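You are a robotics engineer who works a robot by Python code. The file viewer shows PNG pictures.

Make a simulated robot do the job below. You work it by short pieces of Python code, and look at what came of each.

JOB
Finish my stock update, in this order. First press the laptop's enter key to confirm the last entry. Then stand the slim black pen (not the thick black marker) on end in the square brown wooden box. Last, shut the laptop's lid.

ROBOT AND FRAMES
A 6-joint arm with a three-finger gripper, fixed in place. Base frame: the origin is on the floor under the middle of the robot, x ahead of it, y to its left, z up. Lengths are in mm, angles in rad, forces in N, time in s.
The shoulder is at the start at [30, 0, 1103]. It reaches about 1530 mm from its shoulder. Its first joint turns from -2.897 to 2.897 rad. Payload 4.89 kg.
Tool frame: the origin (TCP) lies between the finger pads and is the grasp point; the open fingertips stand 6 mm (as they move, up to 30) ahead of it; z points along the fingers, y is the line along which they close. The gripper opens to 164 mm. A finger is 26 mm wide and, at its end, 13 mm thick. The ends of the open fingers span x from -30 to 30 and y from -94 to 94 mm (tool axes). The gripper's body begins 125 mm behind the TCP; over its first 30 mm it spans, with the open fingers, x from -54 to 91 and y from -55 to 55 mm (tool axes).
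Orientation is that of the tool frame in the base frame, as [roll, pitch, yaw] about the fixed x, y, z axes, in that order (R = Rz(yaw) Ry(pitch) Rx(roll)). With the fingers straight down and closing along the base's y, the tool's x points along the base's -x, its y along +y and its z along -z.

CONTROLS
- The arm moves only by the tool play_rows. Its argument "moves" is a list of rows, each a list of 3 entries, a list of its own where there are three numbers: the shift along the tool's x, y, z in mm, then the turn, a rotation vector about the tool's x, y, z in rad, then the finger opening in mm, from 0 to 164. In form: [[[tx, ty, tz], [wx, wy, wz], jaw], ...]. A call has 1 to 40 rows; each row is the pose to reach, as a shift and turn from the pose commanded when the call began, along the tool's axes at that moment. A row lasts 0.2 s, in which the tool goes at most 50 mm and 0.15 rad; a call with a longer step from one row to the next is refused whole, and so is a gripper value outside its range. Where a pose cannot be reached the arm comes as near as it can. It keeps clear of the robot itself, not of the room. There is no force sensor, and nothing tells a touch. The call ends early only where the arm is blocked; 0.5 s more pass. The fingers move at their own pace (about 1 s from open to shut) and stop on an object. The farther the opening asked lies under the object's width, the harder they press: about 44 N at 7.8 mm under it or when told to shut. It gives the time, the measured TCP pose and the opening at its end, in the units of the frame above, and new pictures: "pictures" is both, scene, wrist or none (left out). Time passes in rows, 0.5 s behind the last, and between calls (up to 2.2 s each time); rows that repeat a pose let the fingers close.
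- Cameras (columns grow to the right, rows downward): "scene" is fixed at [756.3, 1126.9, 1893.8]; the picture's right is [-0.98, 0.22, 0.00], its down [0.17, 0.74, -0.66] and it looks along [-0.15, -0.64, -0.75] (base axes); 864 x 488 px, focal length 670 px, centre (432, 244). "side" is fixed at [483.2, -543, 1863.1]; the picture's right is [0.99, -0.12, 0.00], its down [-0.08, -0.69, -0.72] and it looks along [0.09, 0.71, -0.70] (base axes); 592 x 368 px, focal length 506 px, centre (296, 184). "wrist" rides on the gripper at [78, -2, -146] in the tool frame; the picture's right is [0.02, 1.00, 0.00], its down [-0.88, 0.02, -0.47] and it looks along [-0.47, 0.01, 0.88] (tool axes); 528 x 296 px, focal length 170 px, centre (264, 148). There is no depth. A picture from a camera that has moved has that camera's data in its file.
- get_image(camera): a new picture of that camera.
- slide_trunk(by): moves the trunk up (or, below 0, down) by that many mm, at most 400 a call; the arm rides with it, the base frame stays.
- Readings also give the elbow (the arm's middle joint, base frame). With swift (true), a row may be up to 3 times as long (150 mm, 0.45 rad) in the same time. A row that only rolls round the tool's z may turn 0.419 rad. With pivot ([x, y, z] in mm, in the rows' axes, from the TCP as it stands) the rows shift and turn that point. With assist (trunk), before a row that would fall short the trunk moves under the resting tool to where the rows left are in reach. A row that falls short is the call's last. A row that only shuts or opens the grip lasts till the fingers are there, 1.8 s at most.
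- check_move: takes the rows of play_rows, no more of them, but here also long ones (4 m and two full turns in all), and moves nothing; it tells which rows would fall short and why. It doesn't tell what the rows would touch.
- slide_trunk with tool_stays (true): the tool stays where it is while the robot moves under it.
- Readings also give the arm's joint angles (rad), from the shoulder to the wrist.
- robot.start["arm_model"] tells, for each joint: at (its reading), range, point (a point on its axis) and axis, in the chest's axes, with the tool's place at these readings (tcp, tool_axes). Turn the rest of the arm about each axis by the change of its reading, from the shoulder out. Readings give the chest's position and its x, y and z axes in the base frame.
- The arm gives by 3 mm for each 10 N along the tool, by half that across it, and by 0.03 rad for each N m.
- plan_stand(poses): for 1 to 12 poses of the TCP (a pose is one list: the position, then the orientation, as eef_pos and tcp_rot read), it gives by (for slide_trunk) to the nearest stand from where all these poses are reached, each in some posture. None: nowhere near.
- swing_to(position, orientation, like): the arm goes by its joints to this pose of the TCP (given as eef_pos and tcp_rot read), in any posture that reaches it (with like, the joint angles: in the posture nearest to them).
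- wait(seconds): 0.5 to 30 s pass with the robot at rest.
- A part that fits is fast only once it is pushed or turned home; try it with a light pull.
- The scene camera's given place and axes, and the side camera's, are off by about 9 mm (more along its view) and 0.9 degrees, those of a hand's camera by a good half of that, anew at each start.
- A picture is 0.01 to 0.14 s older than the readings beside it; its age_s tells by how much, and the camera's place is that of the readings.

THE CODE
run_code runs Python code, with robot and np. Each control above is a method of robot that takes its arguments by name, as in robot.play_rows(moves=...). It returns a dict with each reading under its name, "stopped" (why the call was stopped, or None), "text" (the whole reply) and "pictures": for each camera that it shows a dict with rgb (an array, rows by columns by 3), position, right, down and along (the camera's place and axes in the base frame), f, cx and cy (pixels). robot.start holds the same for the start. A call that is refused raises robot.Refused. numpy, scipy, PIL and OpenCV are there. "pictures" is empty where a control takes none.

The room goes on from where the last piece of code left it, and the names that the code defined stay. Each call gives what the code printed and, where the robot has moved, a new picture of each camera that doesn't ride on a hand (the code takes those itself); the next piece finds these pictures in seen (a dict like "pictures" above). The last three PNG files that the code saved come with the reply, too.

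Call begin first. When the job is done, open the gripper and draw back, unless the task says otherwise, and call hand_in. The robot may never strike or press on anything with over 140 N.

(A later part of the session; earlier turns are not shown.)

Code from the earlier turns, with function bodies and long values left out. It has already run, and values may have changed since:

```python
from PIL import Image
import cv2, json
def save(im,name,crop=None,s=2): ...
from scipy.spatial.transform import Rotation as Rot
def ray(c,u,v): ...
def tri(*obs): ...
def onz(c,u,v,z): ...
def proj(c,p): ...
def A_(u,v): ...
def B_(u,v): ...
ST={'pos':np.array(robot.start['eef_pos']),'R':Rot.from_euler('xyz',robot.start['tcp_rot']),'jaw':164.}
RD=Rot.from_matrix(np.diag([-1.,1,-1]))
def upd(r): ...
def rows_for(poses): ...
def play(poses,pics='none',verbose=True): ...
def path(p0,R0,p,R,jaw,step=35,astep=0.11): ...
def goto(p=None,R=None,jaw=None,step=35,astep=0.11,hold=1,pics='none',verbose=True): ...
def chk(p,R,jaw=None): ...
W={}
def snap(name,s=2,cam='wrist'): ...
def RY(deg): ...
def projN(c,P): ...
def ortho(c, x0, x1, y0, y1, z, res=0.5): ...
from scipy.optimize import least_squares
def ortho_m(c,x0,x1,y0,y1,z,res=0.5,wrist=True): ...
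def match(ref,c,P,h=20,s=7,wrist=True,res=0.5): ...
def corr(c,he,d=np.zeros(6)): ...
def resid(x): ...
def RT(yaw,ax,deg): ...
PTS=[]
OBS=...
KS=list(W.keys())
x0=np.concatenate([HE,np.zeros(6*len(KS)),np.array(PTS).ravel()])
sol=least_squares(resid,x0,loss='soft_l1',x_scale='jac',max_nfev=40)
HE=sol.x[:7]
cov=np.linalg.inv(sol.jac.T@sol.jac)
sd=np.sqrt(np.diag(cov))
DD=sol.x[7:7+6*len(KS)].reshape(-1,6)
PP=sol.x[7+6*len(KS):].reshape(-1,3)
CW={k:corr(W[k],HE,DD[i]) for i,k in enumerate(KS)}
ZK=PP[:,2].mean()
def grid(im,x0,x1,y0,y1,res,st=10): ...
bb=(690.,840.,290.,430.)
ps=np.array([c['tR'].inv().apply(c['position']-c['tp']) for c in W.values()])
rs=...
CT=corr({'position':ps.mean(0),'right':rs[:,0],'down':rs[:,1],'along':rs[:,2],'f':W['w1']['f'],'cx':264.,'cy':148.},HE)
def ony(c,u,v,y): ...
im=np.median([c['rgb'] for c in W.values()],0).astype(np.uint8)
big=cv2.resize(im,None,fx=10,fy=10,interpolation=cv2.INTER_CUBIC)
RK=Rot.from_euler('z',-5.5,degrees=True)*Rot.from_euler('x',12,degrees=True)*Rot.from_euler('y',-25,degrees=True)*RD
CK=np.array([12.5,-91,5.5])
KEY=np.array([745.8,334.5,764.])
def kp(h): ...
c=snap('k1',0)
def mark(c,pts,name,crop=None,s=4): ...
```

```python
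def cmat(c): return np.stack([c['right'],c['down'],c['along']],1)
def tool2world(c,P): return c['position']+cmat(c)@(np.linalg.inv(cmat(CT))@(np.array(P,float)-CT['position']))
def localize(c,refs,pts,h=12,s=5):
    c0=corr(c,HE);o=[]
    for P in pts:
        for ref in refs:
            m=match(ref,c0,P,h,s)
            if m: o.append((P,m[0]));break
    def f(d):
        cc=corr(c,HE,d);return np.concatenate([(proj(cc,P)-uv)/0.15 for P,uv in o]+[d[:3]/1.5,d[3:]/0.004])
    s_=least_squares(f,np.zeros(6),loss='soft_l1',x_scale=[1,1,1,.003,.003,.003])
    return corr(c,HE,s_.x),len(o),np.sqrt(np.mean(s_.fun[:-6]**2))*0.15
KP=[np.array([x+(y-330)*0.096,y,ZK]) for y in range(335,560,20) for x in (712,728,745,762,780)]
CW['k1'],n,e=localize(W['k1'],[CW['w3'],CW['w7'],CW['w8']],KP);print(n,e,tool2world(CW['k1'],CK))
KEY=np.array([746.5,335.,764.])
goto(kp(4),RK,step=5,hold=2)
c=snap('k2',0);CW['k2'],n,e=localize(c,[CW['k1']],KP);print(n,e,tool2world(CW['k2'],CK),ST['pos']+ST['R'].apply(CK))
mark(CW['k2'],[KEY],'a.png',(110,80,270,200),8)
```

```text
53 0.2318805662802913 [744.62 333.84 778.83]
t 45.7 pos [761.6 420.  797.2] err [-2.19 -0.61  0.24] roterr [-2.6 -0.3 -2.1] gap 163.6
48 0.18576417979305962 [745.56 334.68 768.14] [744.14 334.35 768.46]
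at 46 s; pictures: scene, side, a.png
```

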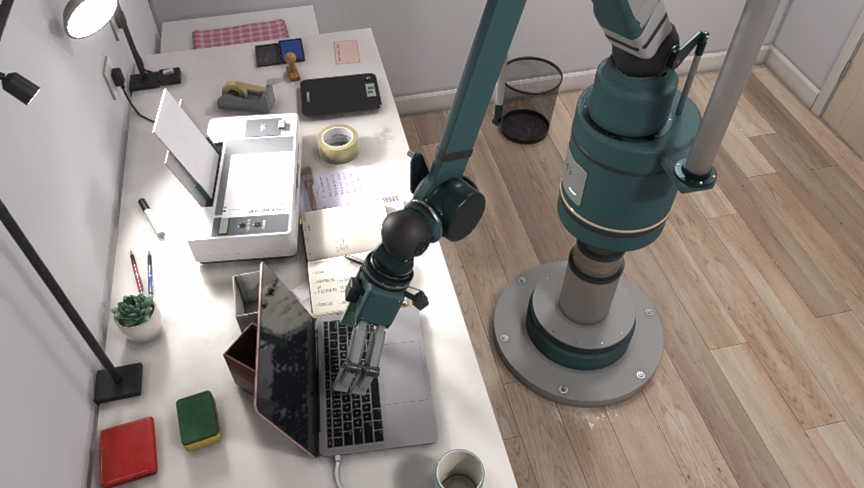

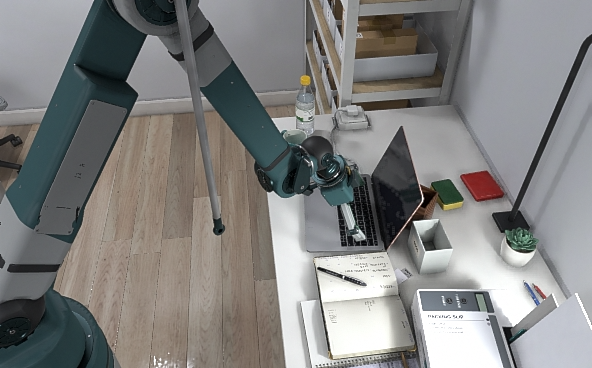

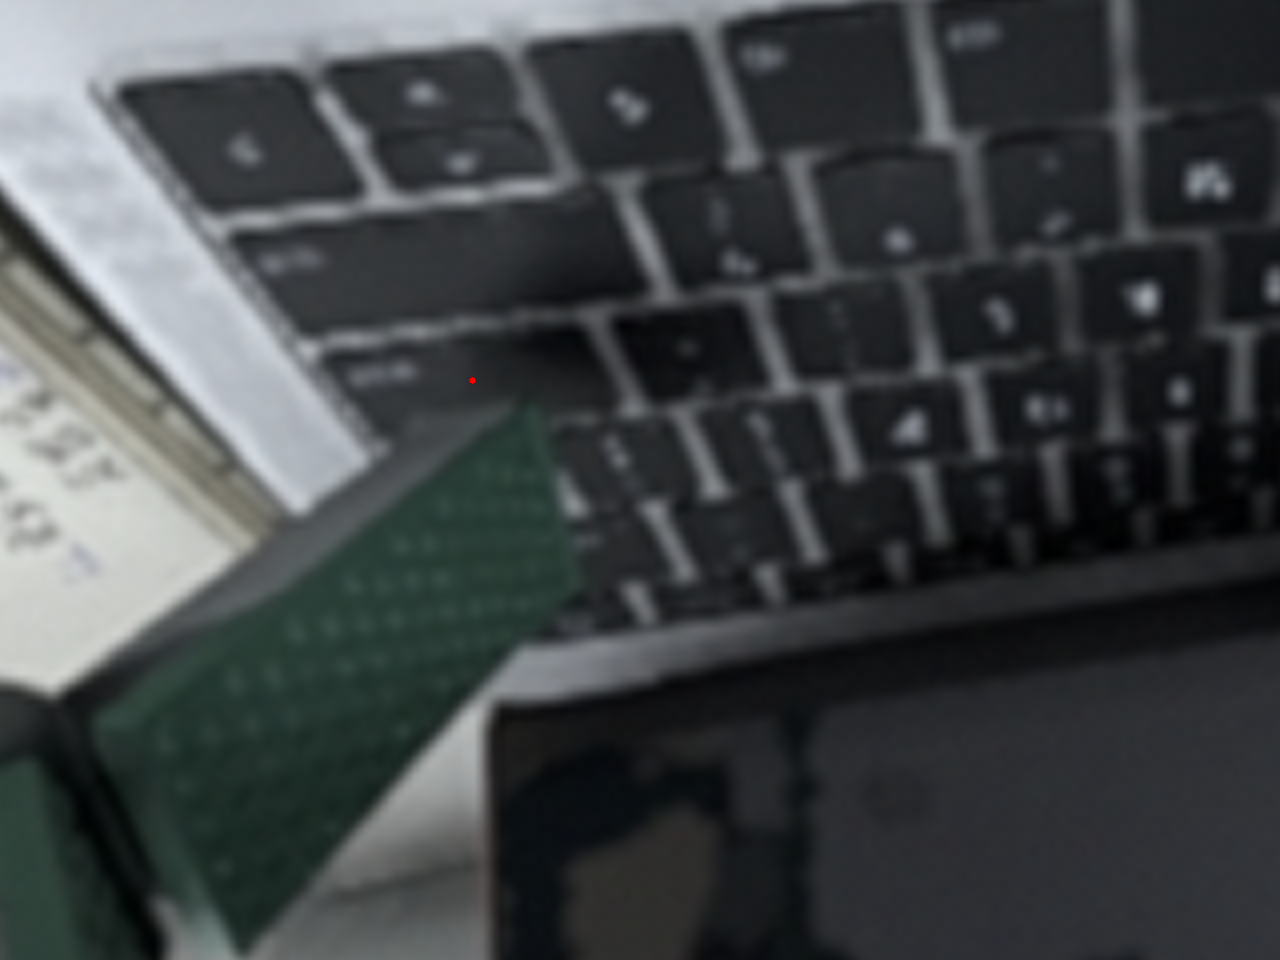

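```python
ims=[]
for h in (1,-1,-3,-5,-6.5):
    goto(kp(h),RK,step=5,hold=0,verbose=False)
    c=snap('k_%g'%h,0);cc,n,e=localize(c,[CW['k2']],KP);t=tool2world(cc,CK)
    print(h,n,round(e,2),t,'lag',round(t[2]-764-h,2),ST['pos']+ST['R'].apply(CK),ST['gap'])
    ims.append(c['rgb'][100:160,135:215])
    if t[2]-764-h>2.6: break
Wp=c
goto(kp(15),RK,step=10,hold=1)
c=snap('k3',2);ims.append(c['rgb'][100:160,135:215])
while len(ims)<6: ims.append(ims[-1]*0)
save(np.vstack([np.hstack(ims[:3]),np.hstack(ims[3:6])]),'a.png',None,6)
save(Wp,'b.png',None,2)
```

```text
1 43 0.15 [745.79 334.69 764.92] lag -0.08 [745.44 335.75 765.46] 163.6
-1 43 0.16 [745.59 334.47 763.83] lag 0.83 [744.03 333.5  765.06] 163.6
-3 43 0.14 [745.69 333.86 762.77] lag 1.77 [745.72 333.76 761.83] 163.8
-5 43 0.18 [745.73 333.93 762.41] lag 3.41 [745.76 333.63 763.19] 164.6
t 48.4 pos [763.4 420.7 806.5] err [-0.39  0.09 -1.46] roterr [-3.9  3.  -0.9] gap 163.6
at 48 s; pictures: scene, side, k3.png, a.png, b.png
```

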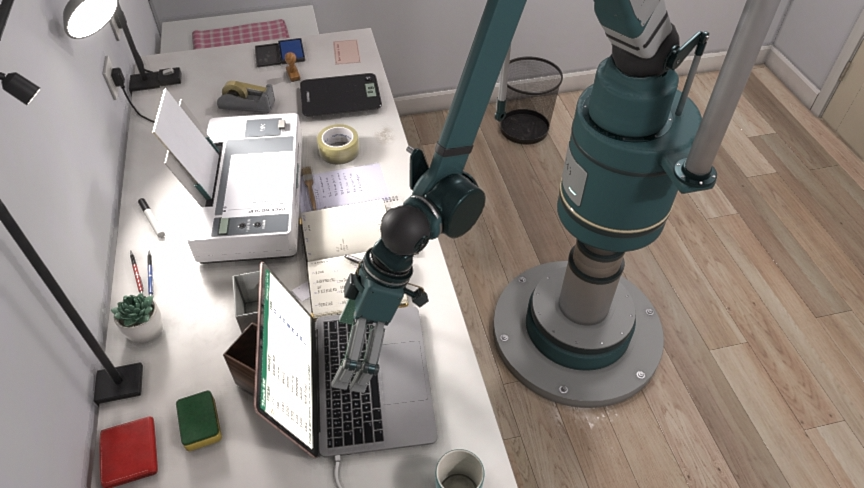

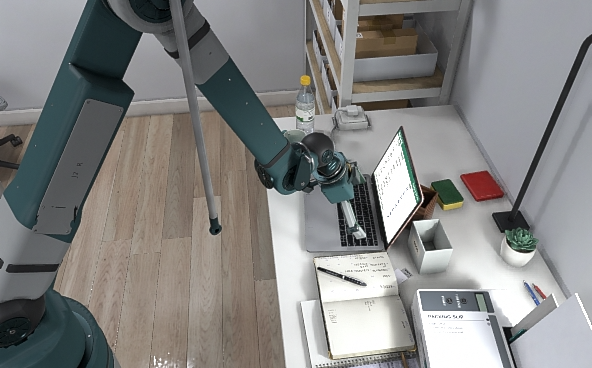

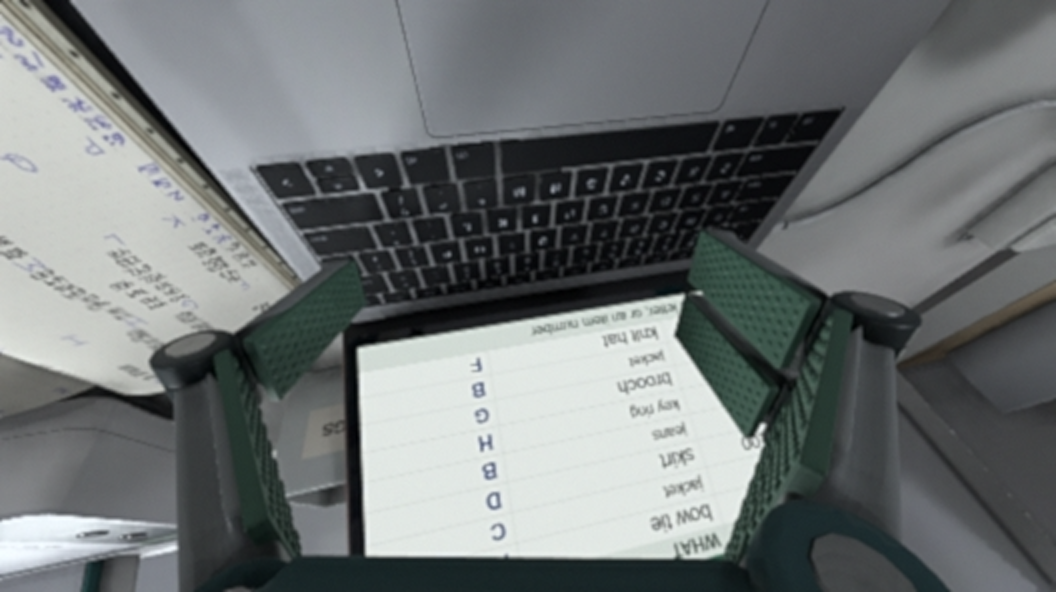

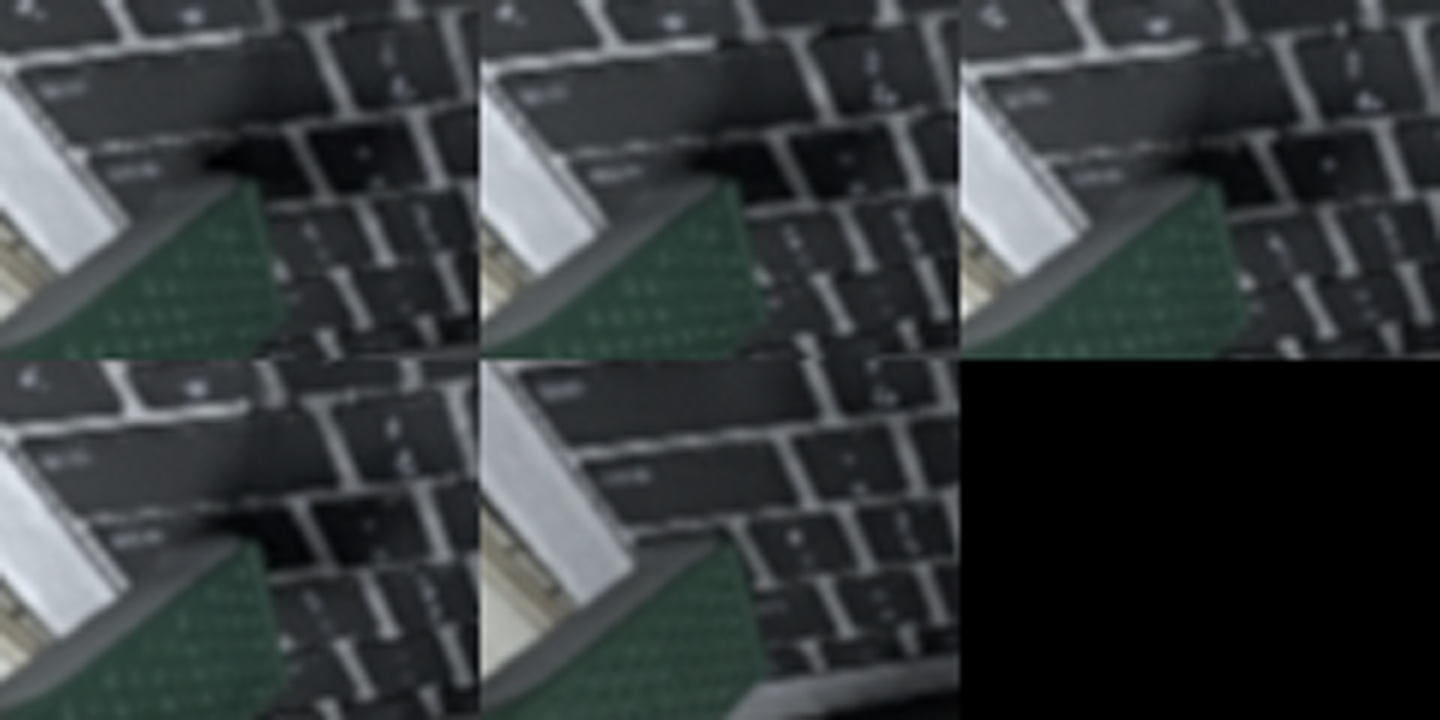

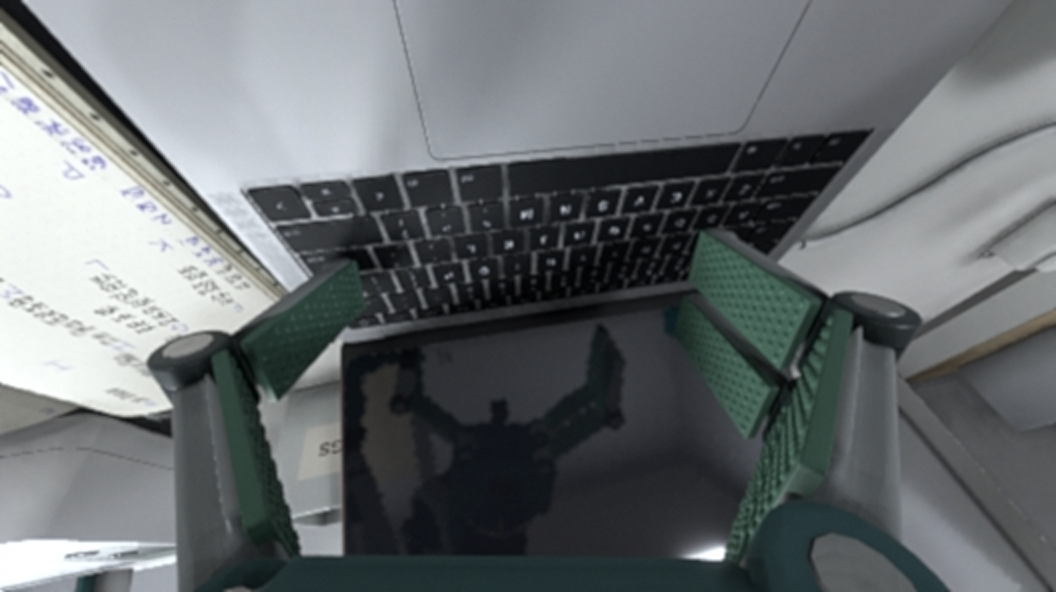

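```python
goto(kp(80)+[-40,20,0],RK)
goto([760,450,880],RT(-5.5,[0,1,0],-40));c=snap('s1',0)
save(c['rgb'][::-1,::-1],'a.png',None,3)
goto([720,420,1060],RY(0))
goto([900,400,1060],RY(0));snap('b1',0)
goto([960,400,1040],RY(0));snap('b2',3)
goto([960,450,1040],RY(90));snap('b3',3)
```

```text
t 49.6 pos [723.3 440.1 872. ] err [-0.49 -0.51 -0.96] roterr [-4.2  1.  -0.9] gap 163.6
t 50.9 pos [758.4 448.6 879.5] err [-1.6 -1.4 -0.5] roterr [-4.5 -1.2 -5.2] gap 164.1
t 52.7 pos [ 719.8  418.9 1060.2] err [-0.2 -1.1  0.2] roterr [ 2.6 -1.  -0.6] gap 163.5
t 54.5 pos [ 900.8  399.6 1061.2] err [ 0.8 -0.4  1.2] roterr [-0.6  2.   1.6] gap 163.5
t 55.3 pos [ 961.   398.4 1039.8] err [ 1.  -1.6 -0.2] roterr [-0.6  8.  -0.6] gap 163.5
t 58.6 pos [ 959.4  448.9 1039.3] err [-0.6 -1.1 -0.7] roterr [-7.   2.6  1.8] gap 163.5
at 59 s; pictures: scene, side, a.png, b2.png, b3.png
```

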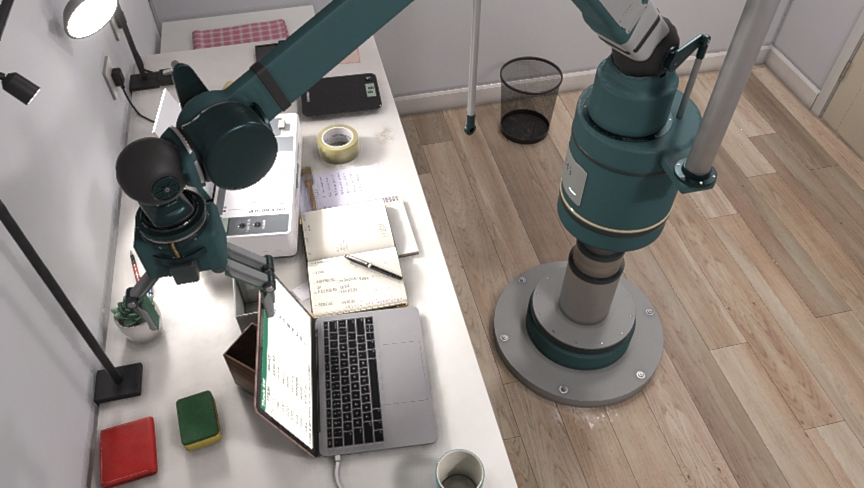

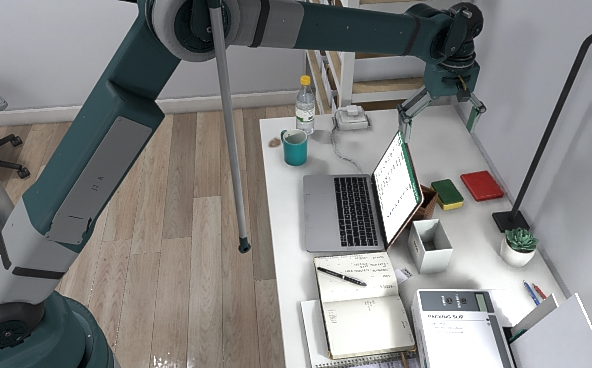

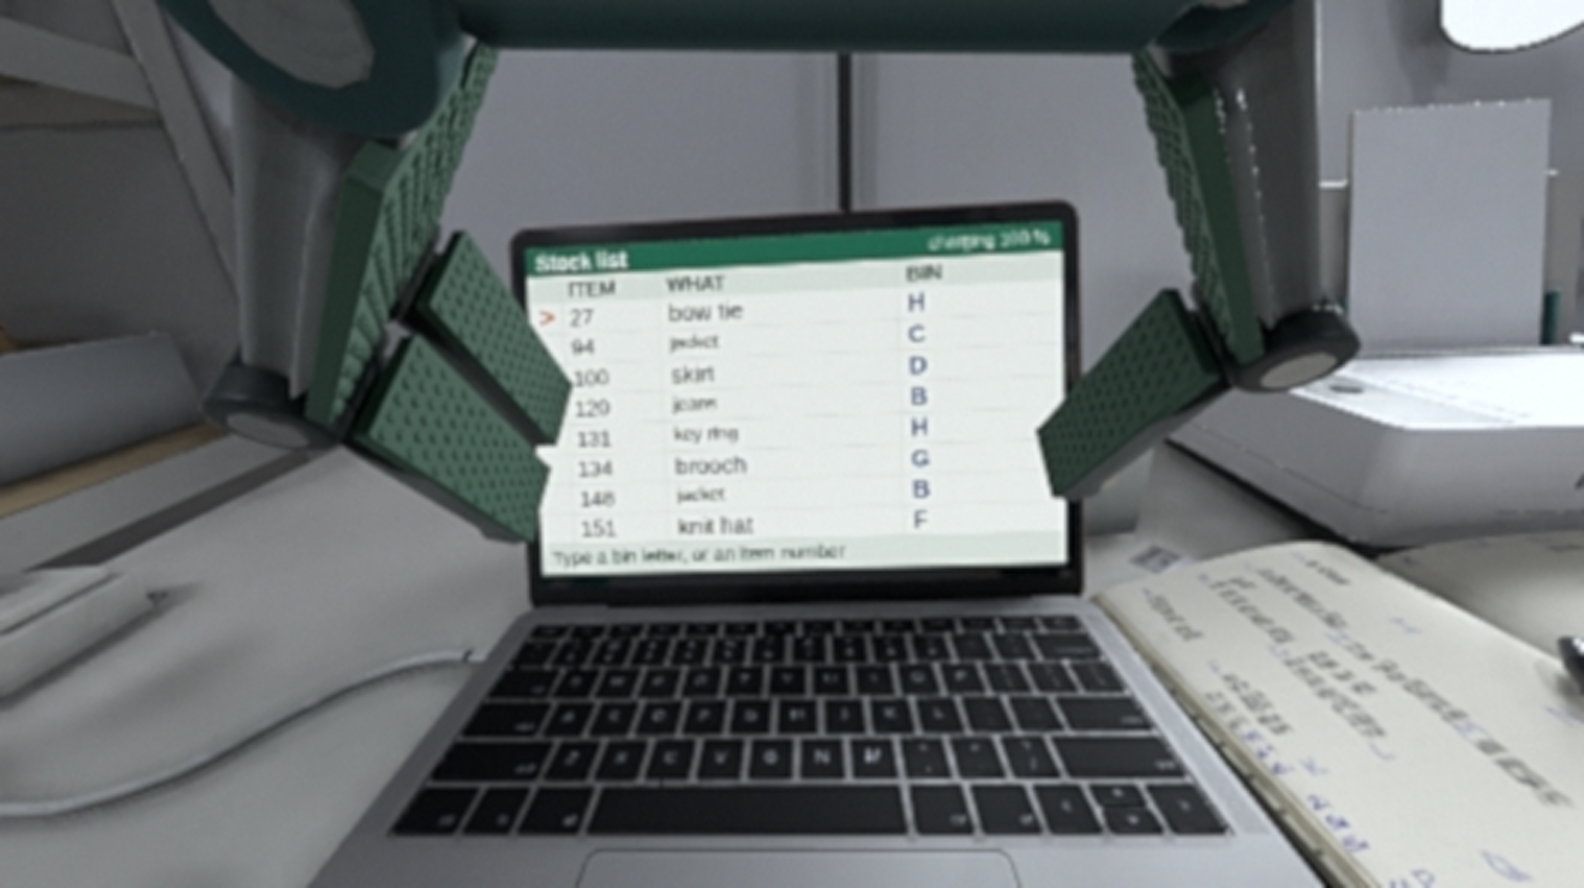

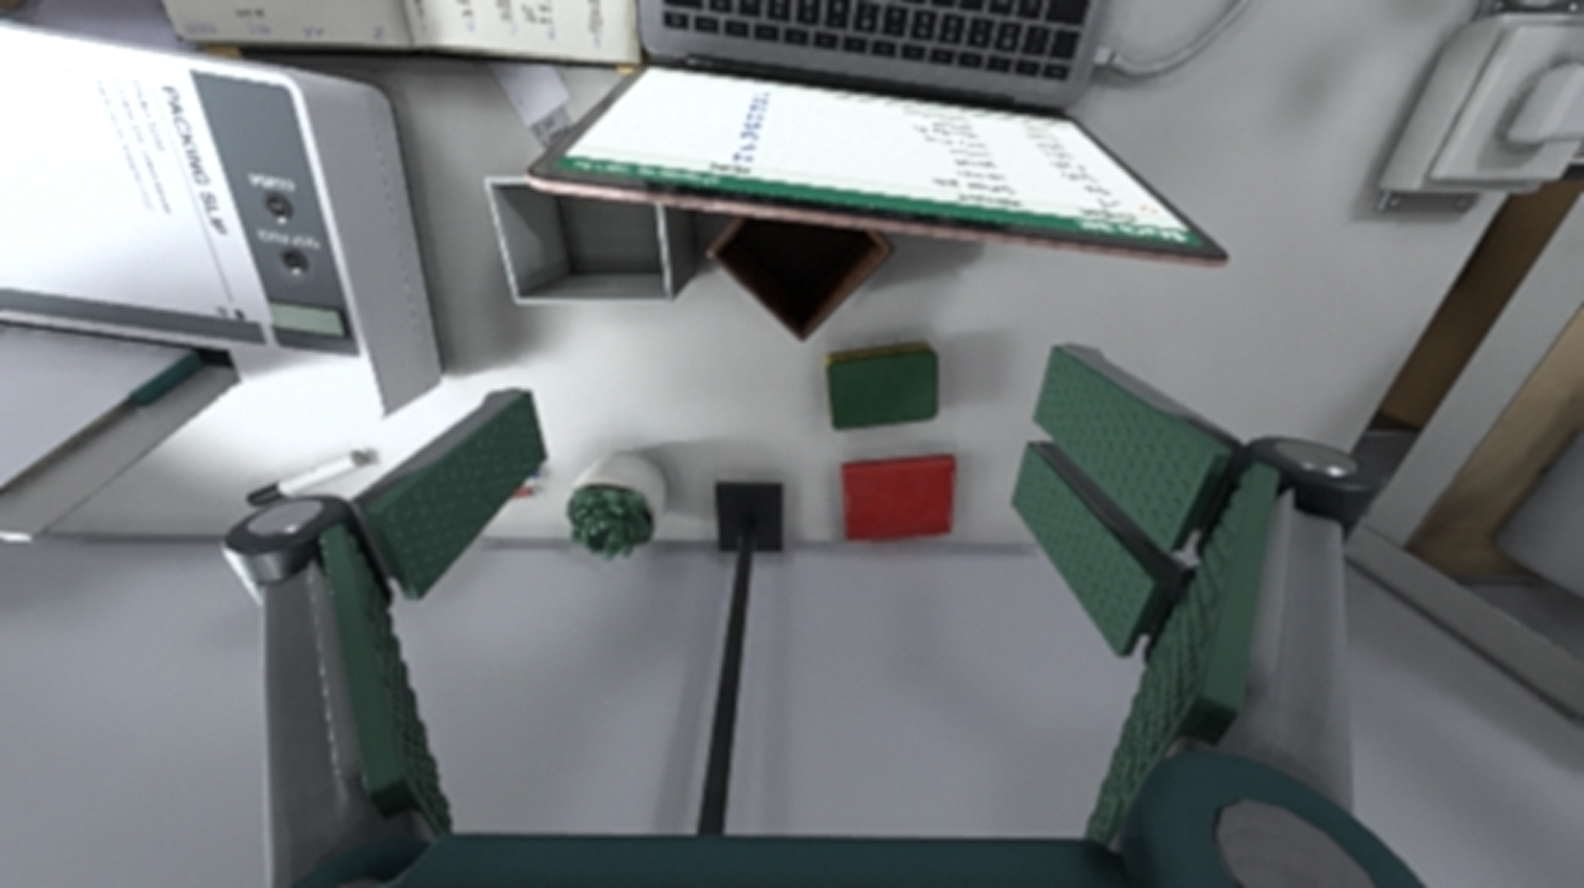

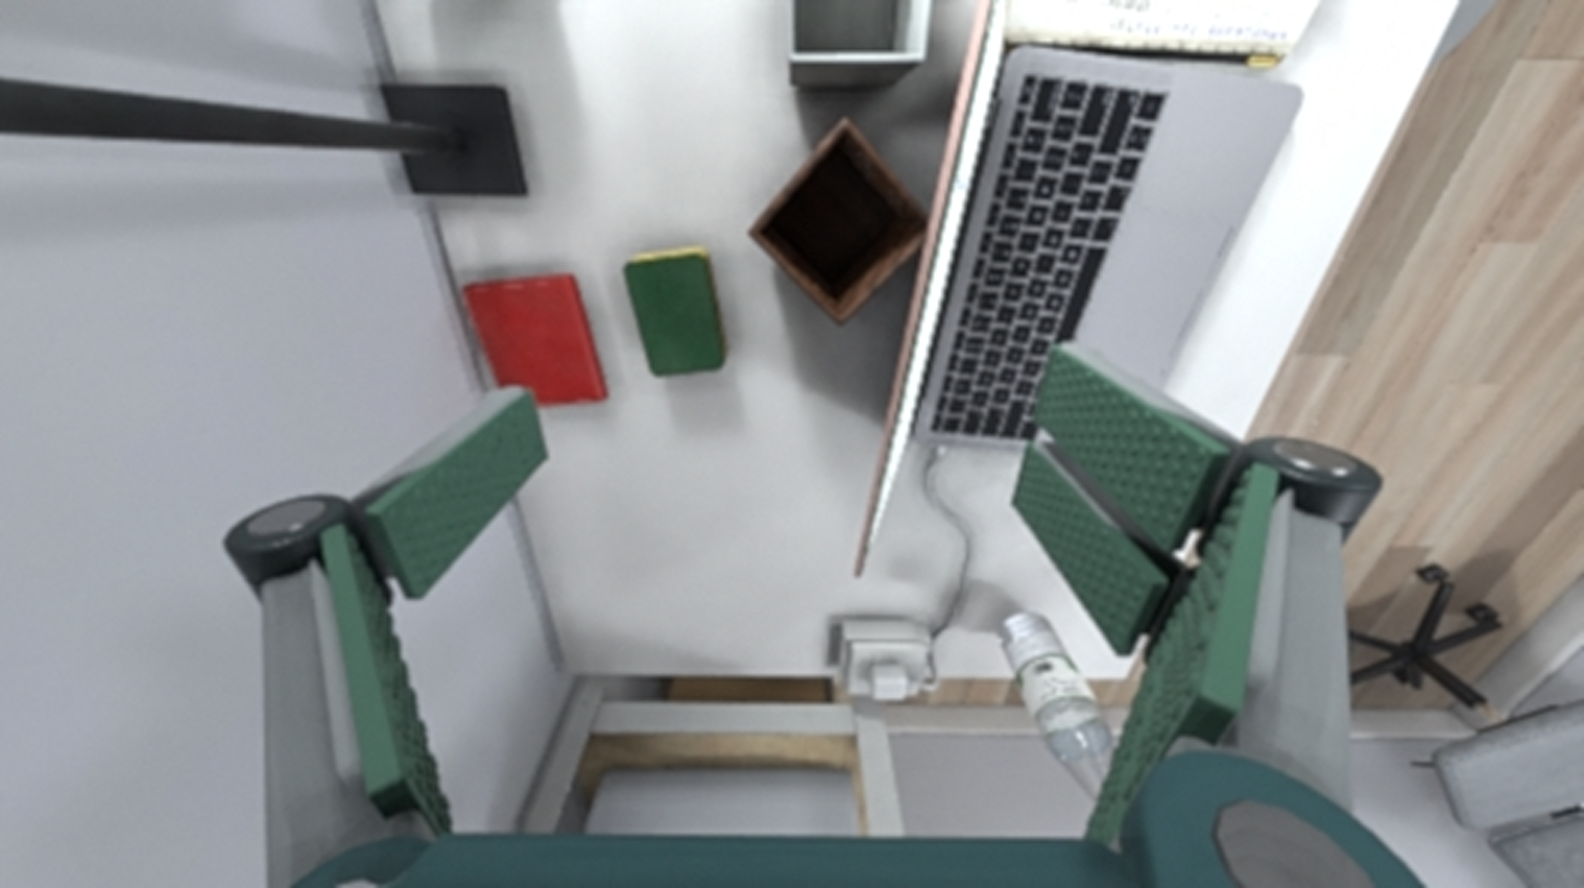

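```python
goto([1000,360,1020],RY(90));snap('b4',3)
goto([1000,380,1040],RY(0));snap('b5',0)
goto([1000,380,1020],RY(-90));snap('b6',3)
goto([980,200,1080],RY(-90));snap('b7',3)
for k in W:
    if k not in CW: CW[k]=corr(W[k],HE)
```

```text
t 59.8 pos [ 998.3  361.6 1018.5] err [-1.7  1.6 -1.5] roterr [-2.   2.6 -2.2] gap 163.5
t 63.5 pos [1001.2  379.3 1037.3] err [ 1.2 -0.7 -2.7] roterr [-2.6  0.  -2.6] gap 163.5
t 67.0 pos [ 998.2  379.6 1018.9] err [-1.8 -0.4 -1.1] roterr [-5.  -3.6 -5.8] gap 163.5
t 68.9 pos [ 978.6  203.1 1079. ] err [-1.4  3.1 -1. ] roterr [ 0.   2.6 -2.8] gap 163.5
at 69 s; pictures: scene, side, b4.png, b6.png, b7.png
```

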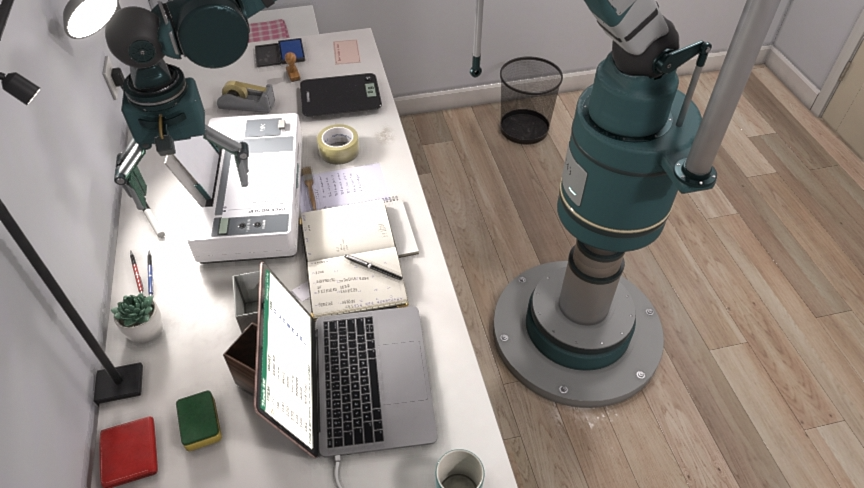

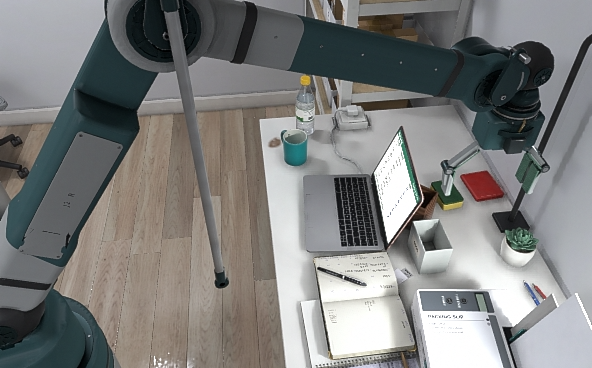

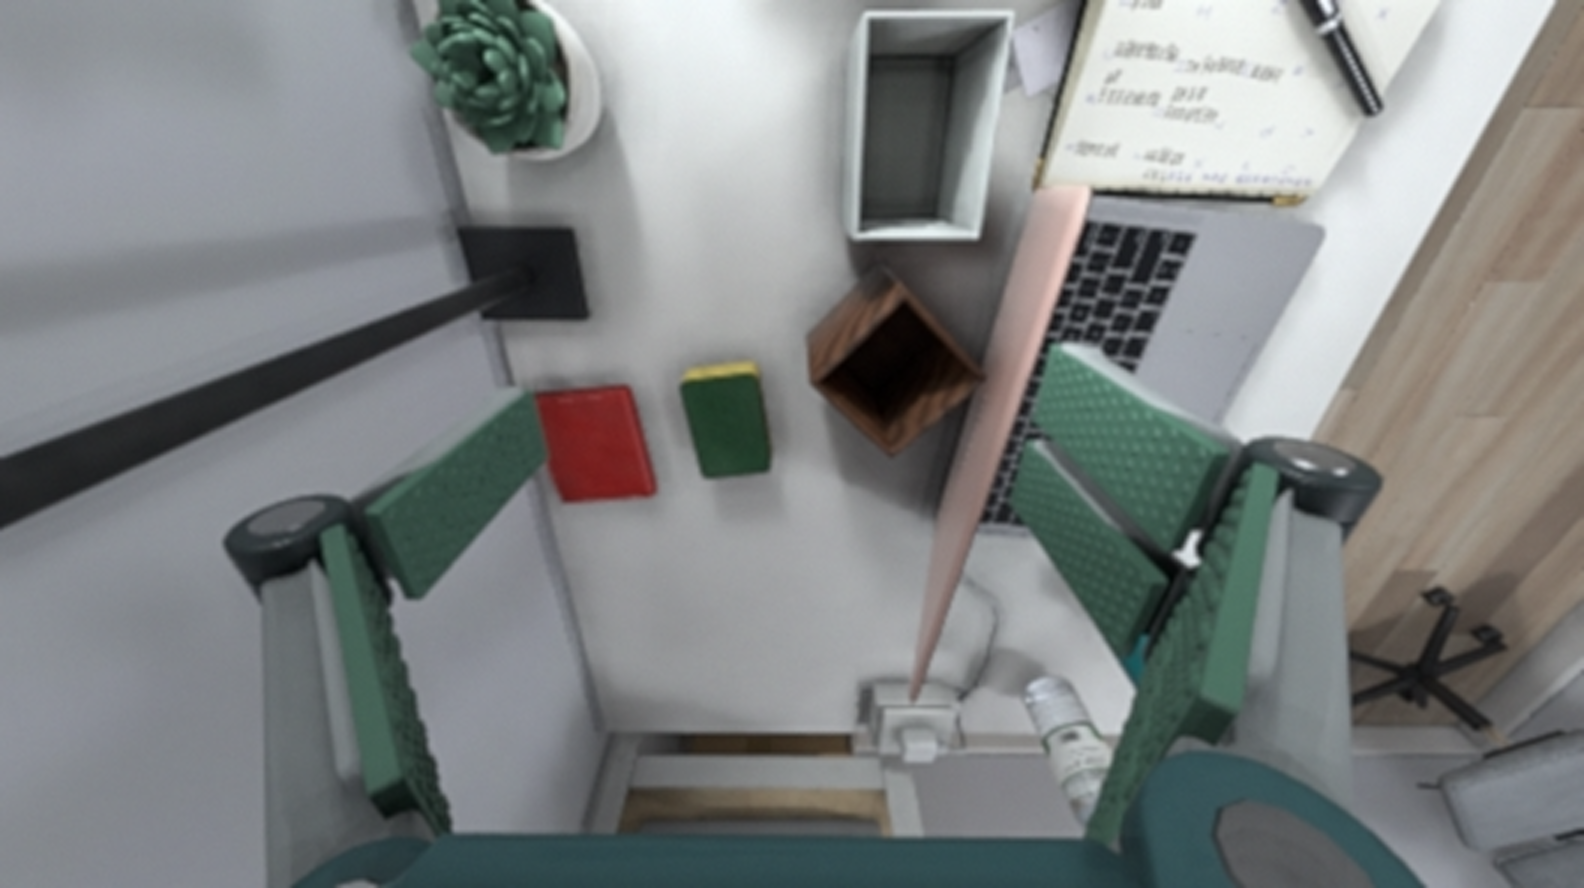

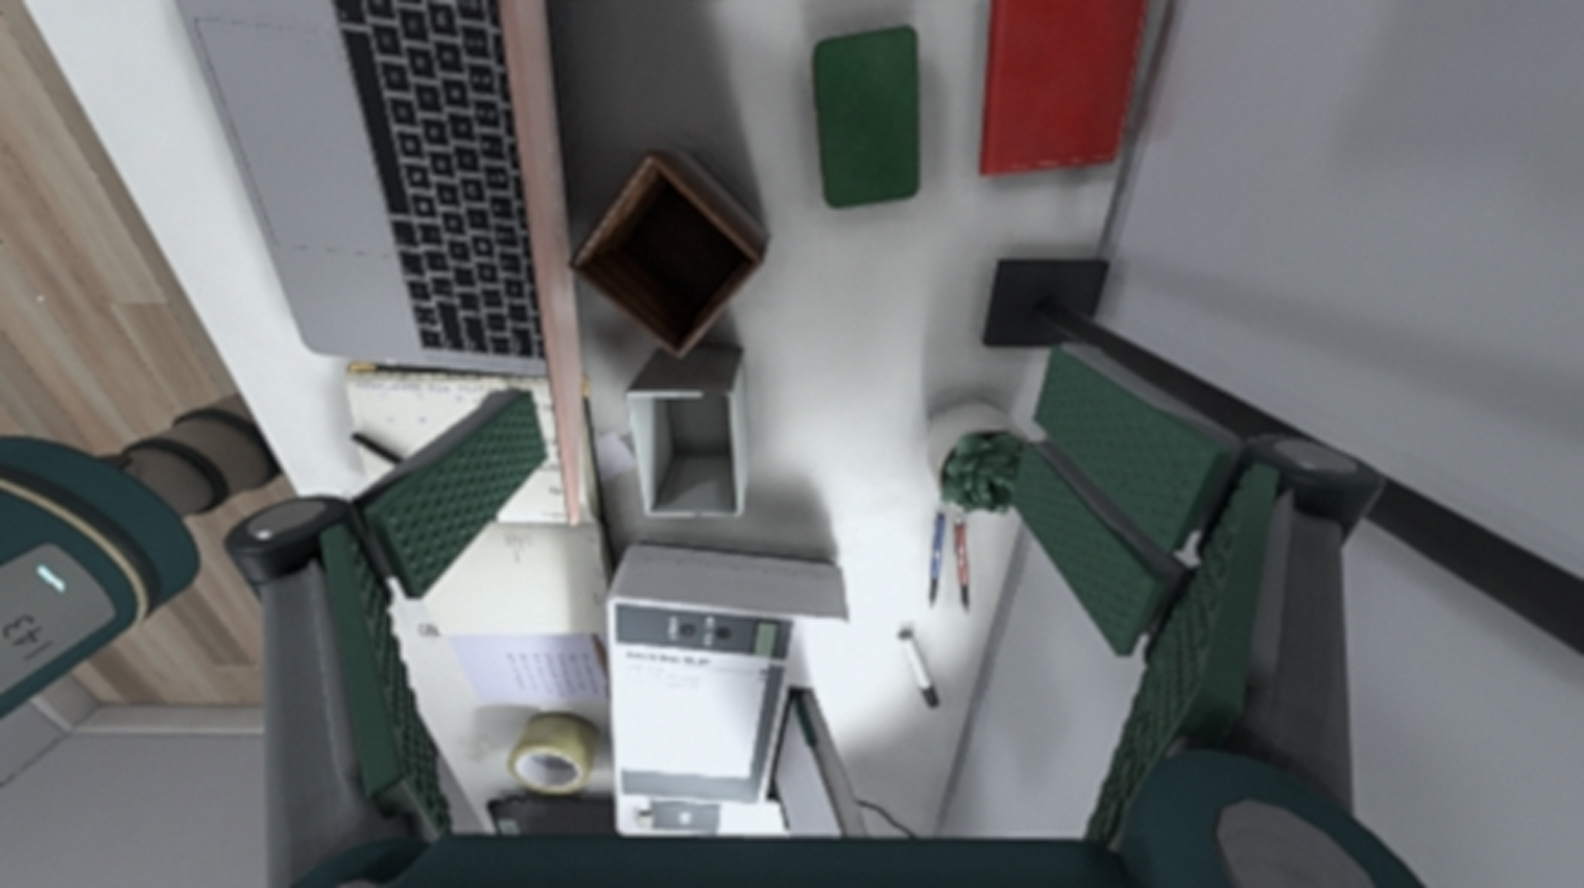

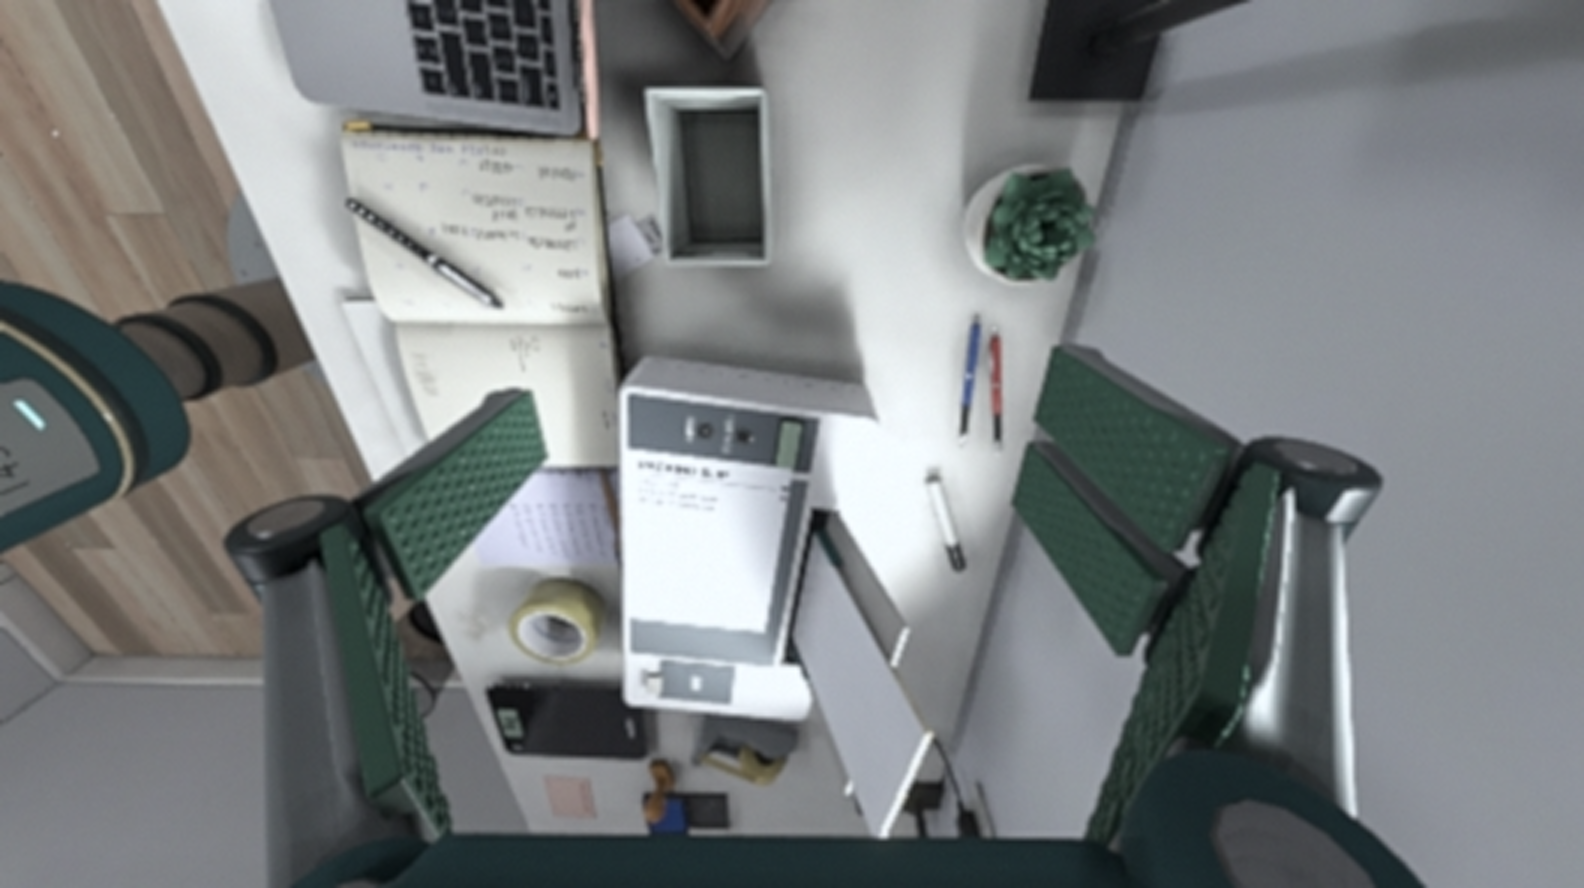

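```python
def T(name,**kw):
    p,e=tri(*[(CW[k],u/3,v/3) for k,(u,v) in kw.items()]);print(name,p,e);return p
G={}
G['bx-y']=T('box -y',b2=(709,254),b3=(846,118),b4=(896,279),b6=(680,356))
G['bx+y']=T('box +y',b2=(893,248),b3=(840,324),b4=(892,457),b6=(652,151))
G['bx+x']=T('box +x',b2=(803,340),b3=(749,233),b4=(809,381),b6=(765,256))
G['bx-x']=T('box -x',b4=(984,378),b6=(573,265))
T('box bottom +x',b4=(808,342),b6=(768,238))
T('white +x+y',b2=(672,300),b3=(791,59),b4=(855,239),b6=(735,393),b7=(765,89))
T('white +x-y',b2=(517,302),b4=(863,12),b6=(741,516),b7=(768,264))
T('white -x-y',b2=(486,179),b4=(1013,12),b6=(645,515),b7=(664,264))
T('white -x+y',b3=(925,60),b4=(979,239),b6=(629,392),b7=(645,89))
T('lid top R',b2=(530,181),b4=(1088,188),b6=(575,523),w14=(625,450),w2=(720,686),w1=(683,645),w13=(995,535))
T('lid top L',b2=(1226,260),b3=(859,575),b4=(913,700),w1=(1029,667))
T('printer top corner',b6=(611,598),b7=(622,388),b2=(298,72))
T('printer top far',b6=(848,618),b7=(877,417),b2=(386,414))
T('printer btn',b6=(722,633),b7=(745,436),b2=(294,262))
T('paper corner',b7=(932,735),w14=(160,718))
T('tray corner',b7=(908,630),w14=(262,648))
T('lamp base corner',b2=(782,484),b3=(526,195),b4=(588,319),b6=(997,260))
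T('desk corner',w1=(1467,143),b3=(1132,678))
T('pen barrel end',w3=(436,28),w2=(659,168),w7=(956,425),w11=(649,495),w14=(581,6),b7=(347,203),b4=(1376,112))
T('pen cap end',w3=(311,351),w2=(566,342),w7=(1174,232),w11=(848,623),w14=(503,179),b7=(501,305))
T('pen ring',w3=(361,228),w2=(604,270),w11=(765,572),w14=(535,108),b7=(433,260),b4=(1327,27))
```

```text
box -y [930.82 346.2  840.93] [1.74 1.78 2.32 1.69]
box +y [925.79 463.07 853.66] [0.71 0.48 1.52 1.56]
box +x [985.58 409.5  847.64] [0.67 0.81 1.1  1.27]
box -x [871.98 404.33 851.77] [1.68 1.68]
box bottom +x [983.85 409.95 760.99] [1.06 1.06]
white +x+y [962.02 321.34 844.33] [0.92 1.   1.86 2.88 0.8 ]
white +x-y [964.42 217.85 844.39] [0.43 0.45 1.25 0.69]
white -x-y [890.56 216.99 844.65] [0.93 0.61 0.66 1.18]
white -x+y [889.09 320.28 844.18] [1.01 1.96 3.6  0.98]
lid top R [889.55 293.52 953.01] [0.54 3.59 1.45 1.81 1.24 2.25 1.55]
lid top L [914.75 589.47 952.81] [1.06 0.14 0.59 0.63]
printer top corner [840.2  112.49 826.9 ] [3.15 1.22 1.99]
printer top far [1057.37   88.87  828.07] [2.21 1.66 2.44]
printer btn [942.44  72.87 834.1 ] [0.88 0.37 1.15]
paper corner [1080.27  -52.76 1018.77] [1.45 1.45]
tray corner [1070.45  -20.18  963.55] [1.81 1.81]
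lamp base corner [1160.98  395.01  755.66] [1.16 0.8  0.33 1.41]
desk corner [514.72 935.25 758.39] [0.7 0.7]
pen barrel end [623.7  247.91 776.06] [0.13 1.06 1.17 1.02 0.52 0.31 1.01]
pen cap end [734.86 172.12 793.19] [0.65 0.53 1.04 0.63 0.53 1.24]
pen ring [686.47 206.97 788.68] [0.44 1.44 0.68 0.84 0.81 1.06]
at 69 s; pictures: none, as the robot has not moved
```

```python
goto([750,230,1080],RY(-60))
goto([690,220,880],RY(-34));snap('p1',3)
goto([670,180,860],RY(-90));snap('p2',0)
goto([690,260,860],RY(20));snap('p3',0)
goto([690,270,860],RY(80));snap('p4',3)
goto([660,225,860],RY(-34),jaw=36,hold=3);snap('p5',3)
for k in W:
    if k not in CW: CW[k]=corr(W[k],HE)
```

```text
t 71.2 pos [ 749.8  230.4 1082.7] err [-0.2  0.4  2.7] roterr [-6.1  0.6 -2.4] gap 163.5
t 72.8 pos [690.2 220.9 878.5] err [ 0.2  0.9 -1.5] roterr [-4.4 -1.9 -0.2] gap 163.5
t 75.2 pos [669.2 179.4 859.5] err [-0.8 -0.6 -0.5] roterr [-1.   2.6 -0.8] gap 163.5
t 79.4 pos [688.9 259.4 859.8] err [-1.1 -0.6 -0.2] roterr [ 1.2 -1.7  4.5] gap 163.5
t 82.0 pos [690.1 268.7 859.9] err [ 0.1 -1.3 -0.1] roterr [-1.7  1.9 -1.7] gap 163.5
t 86.4 pos [658.4 224.6 859.3] err [-1.6 -0.4 -0.7] roterr [-0.1 -4.8  3.8] gap 36.1
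at 86 s; pictures: scene, side, p1.png, p4.png, p5.png
```

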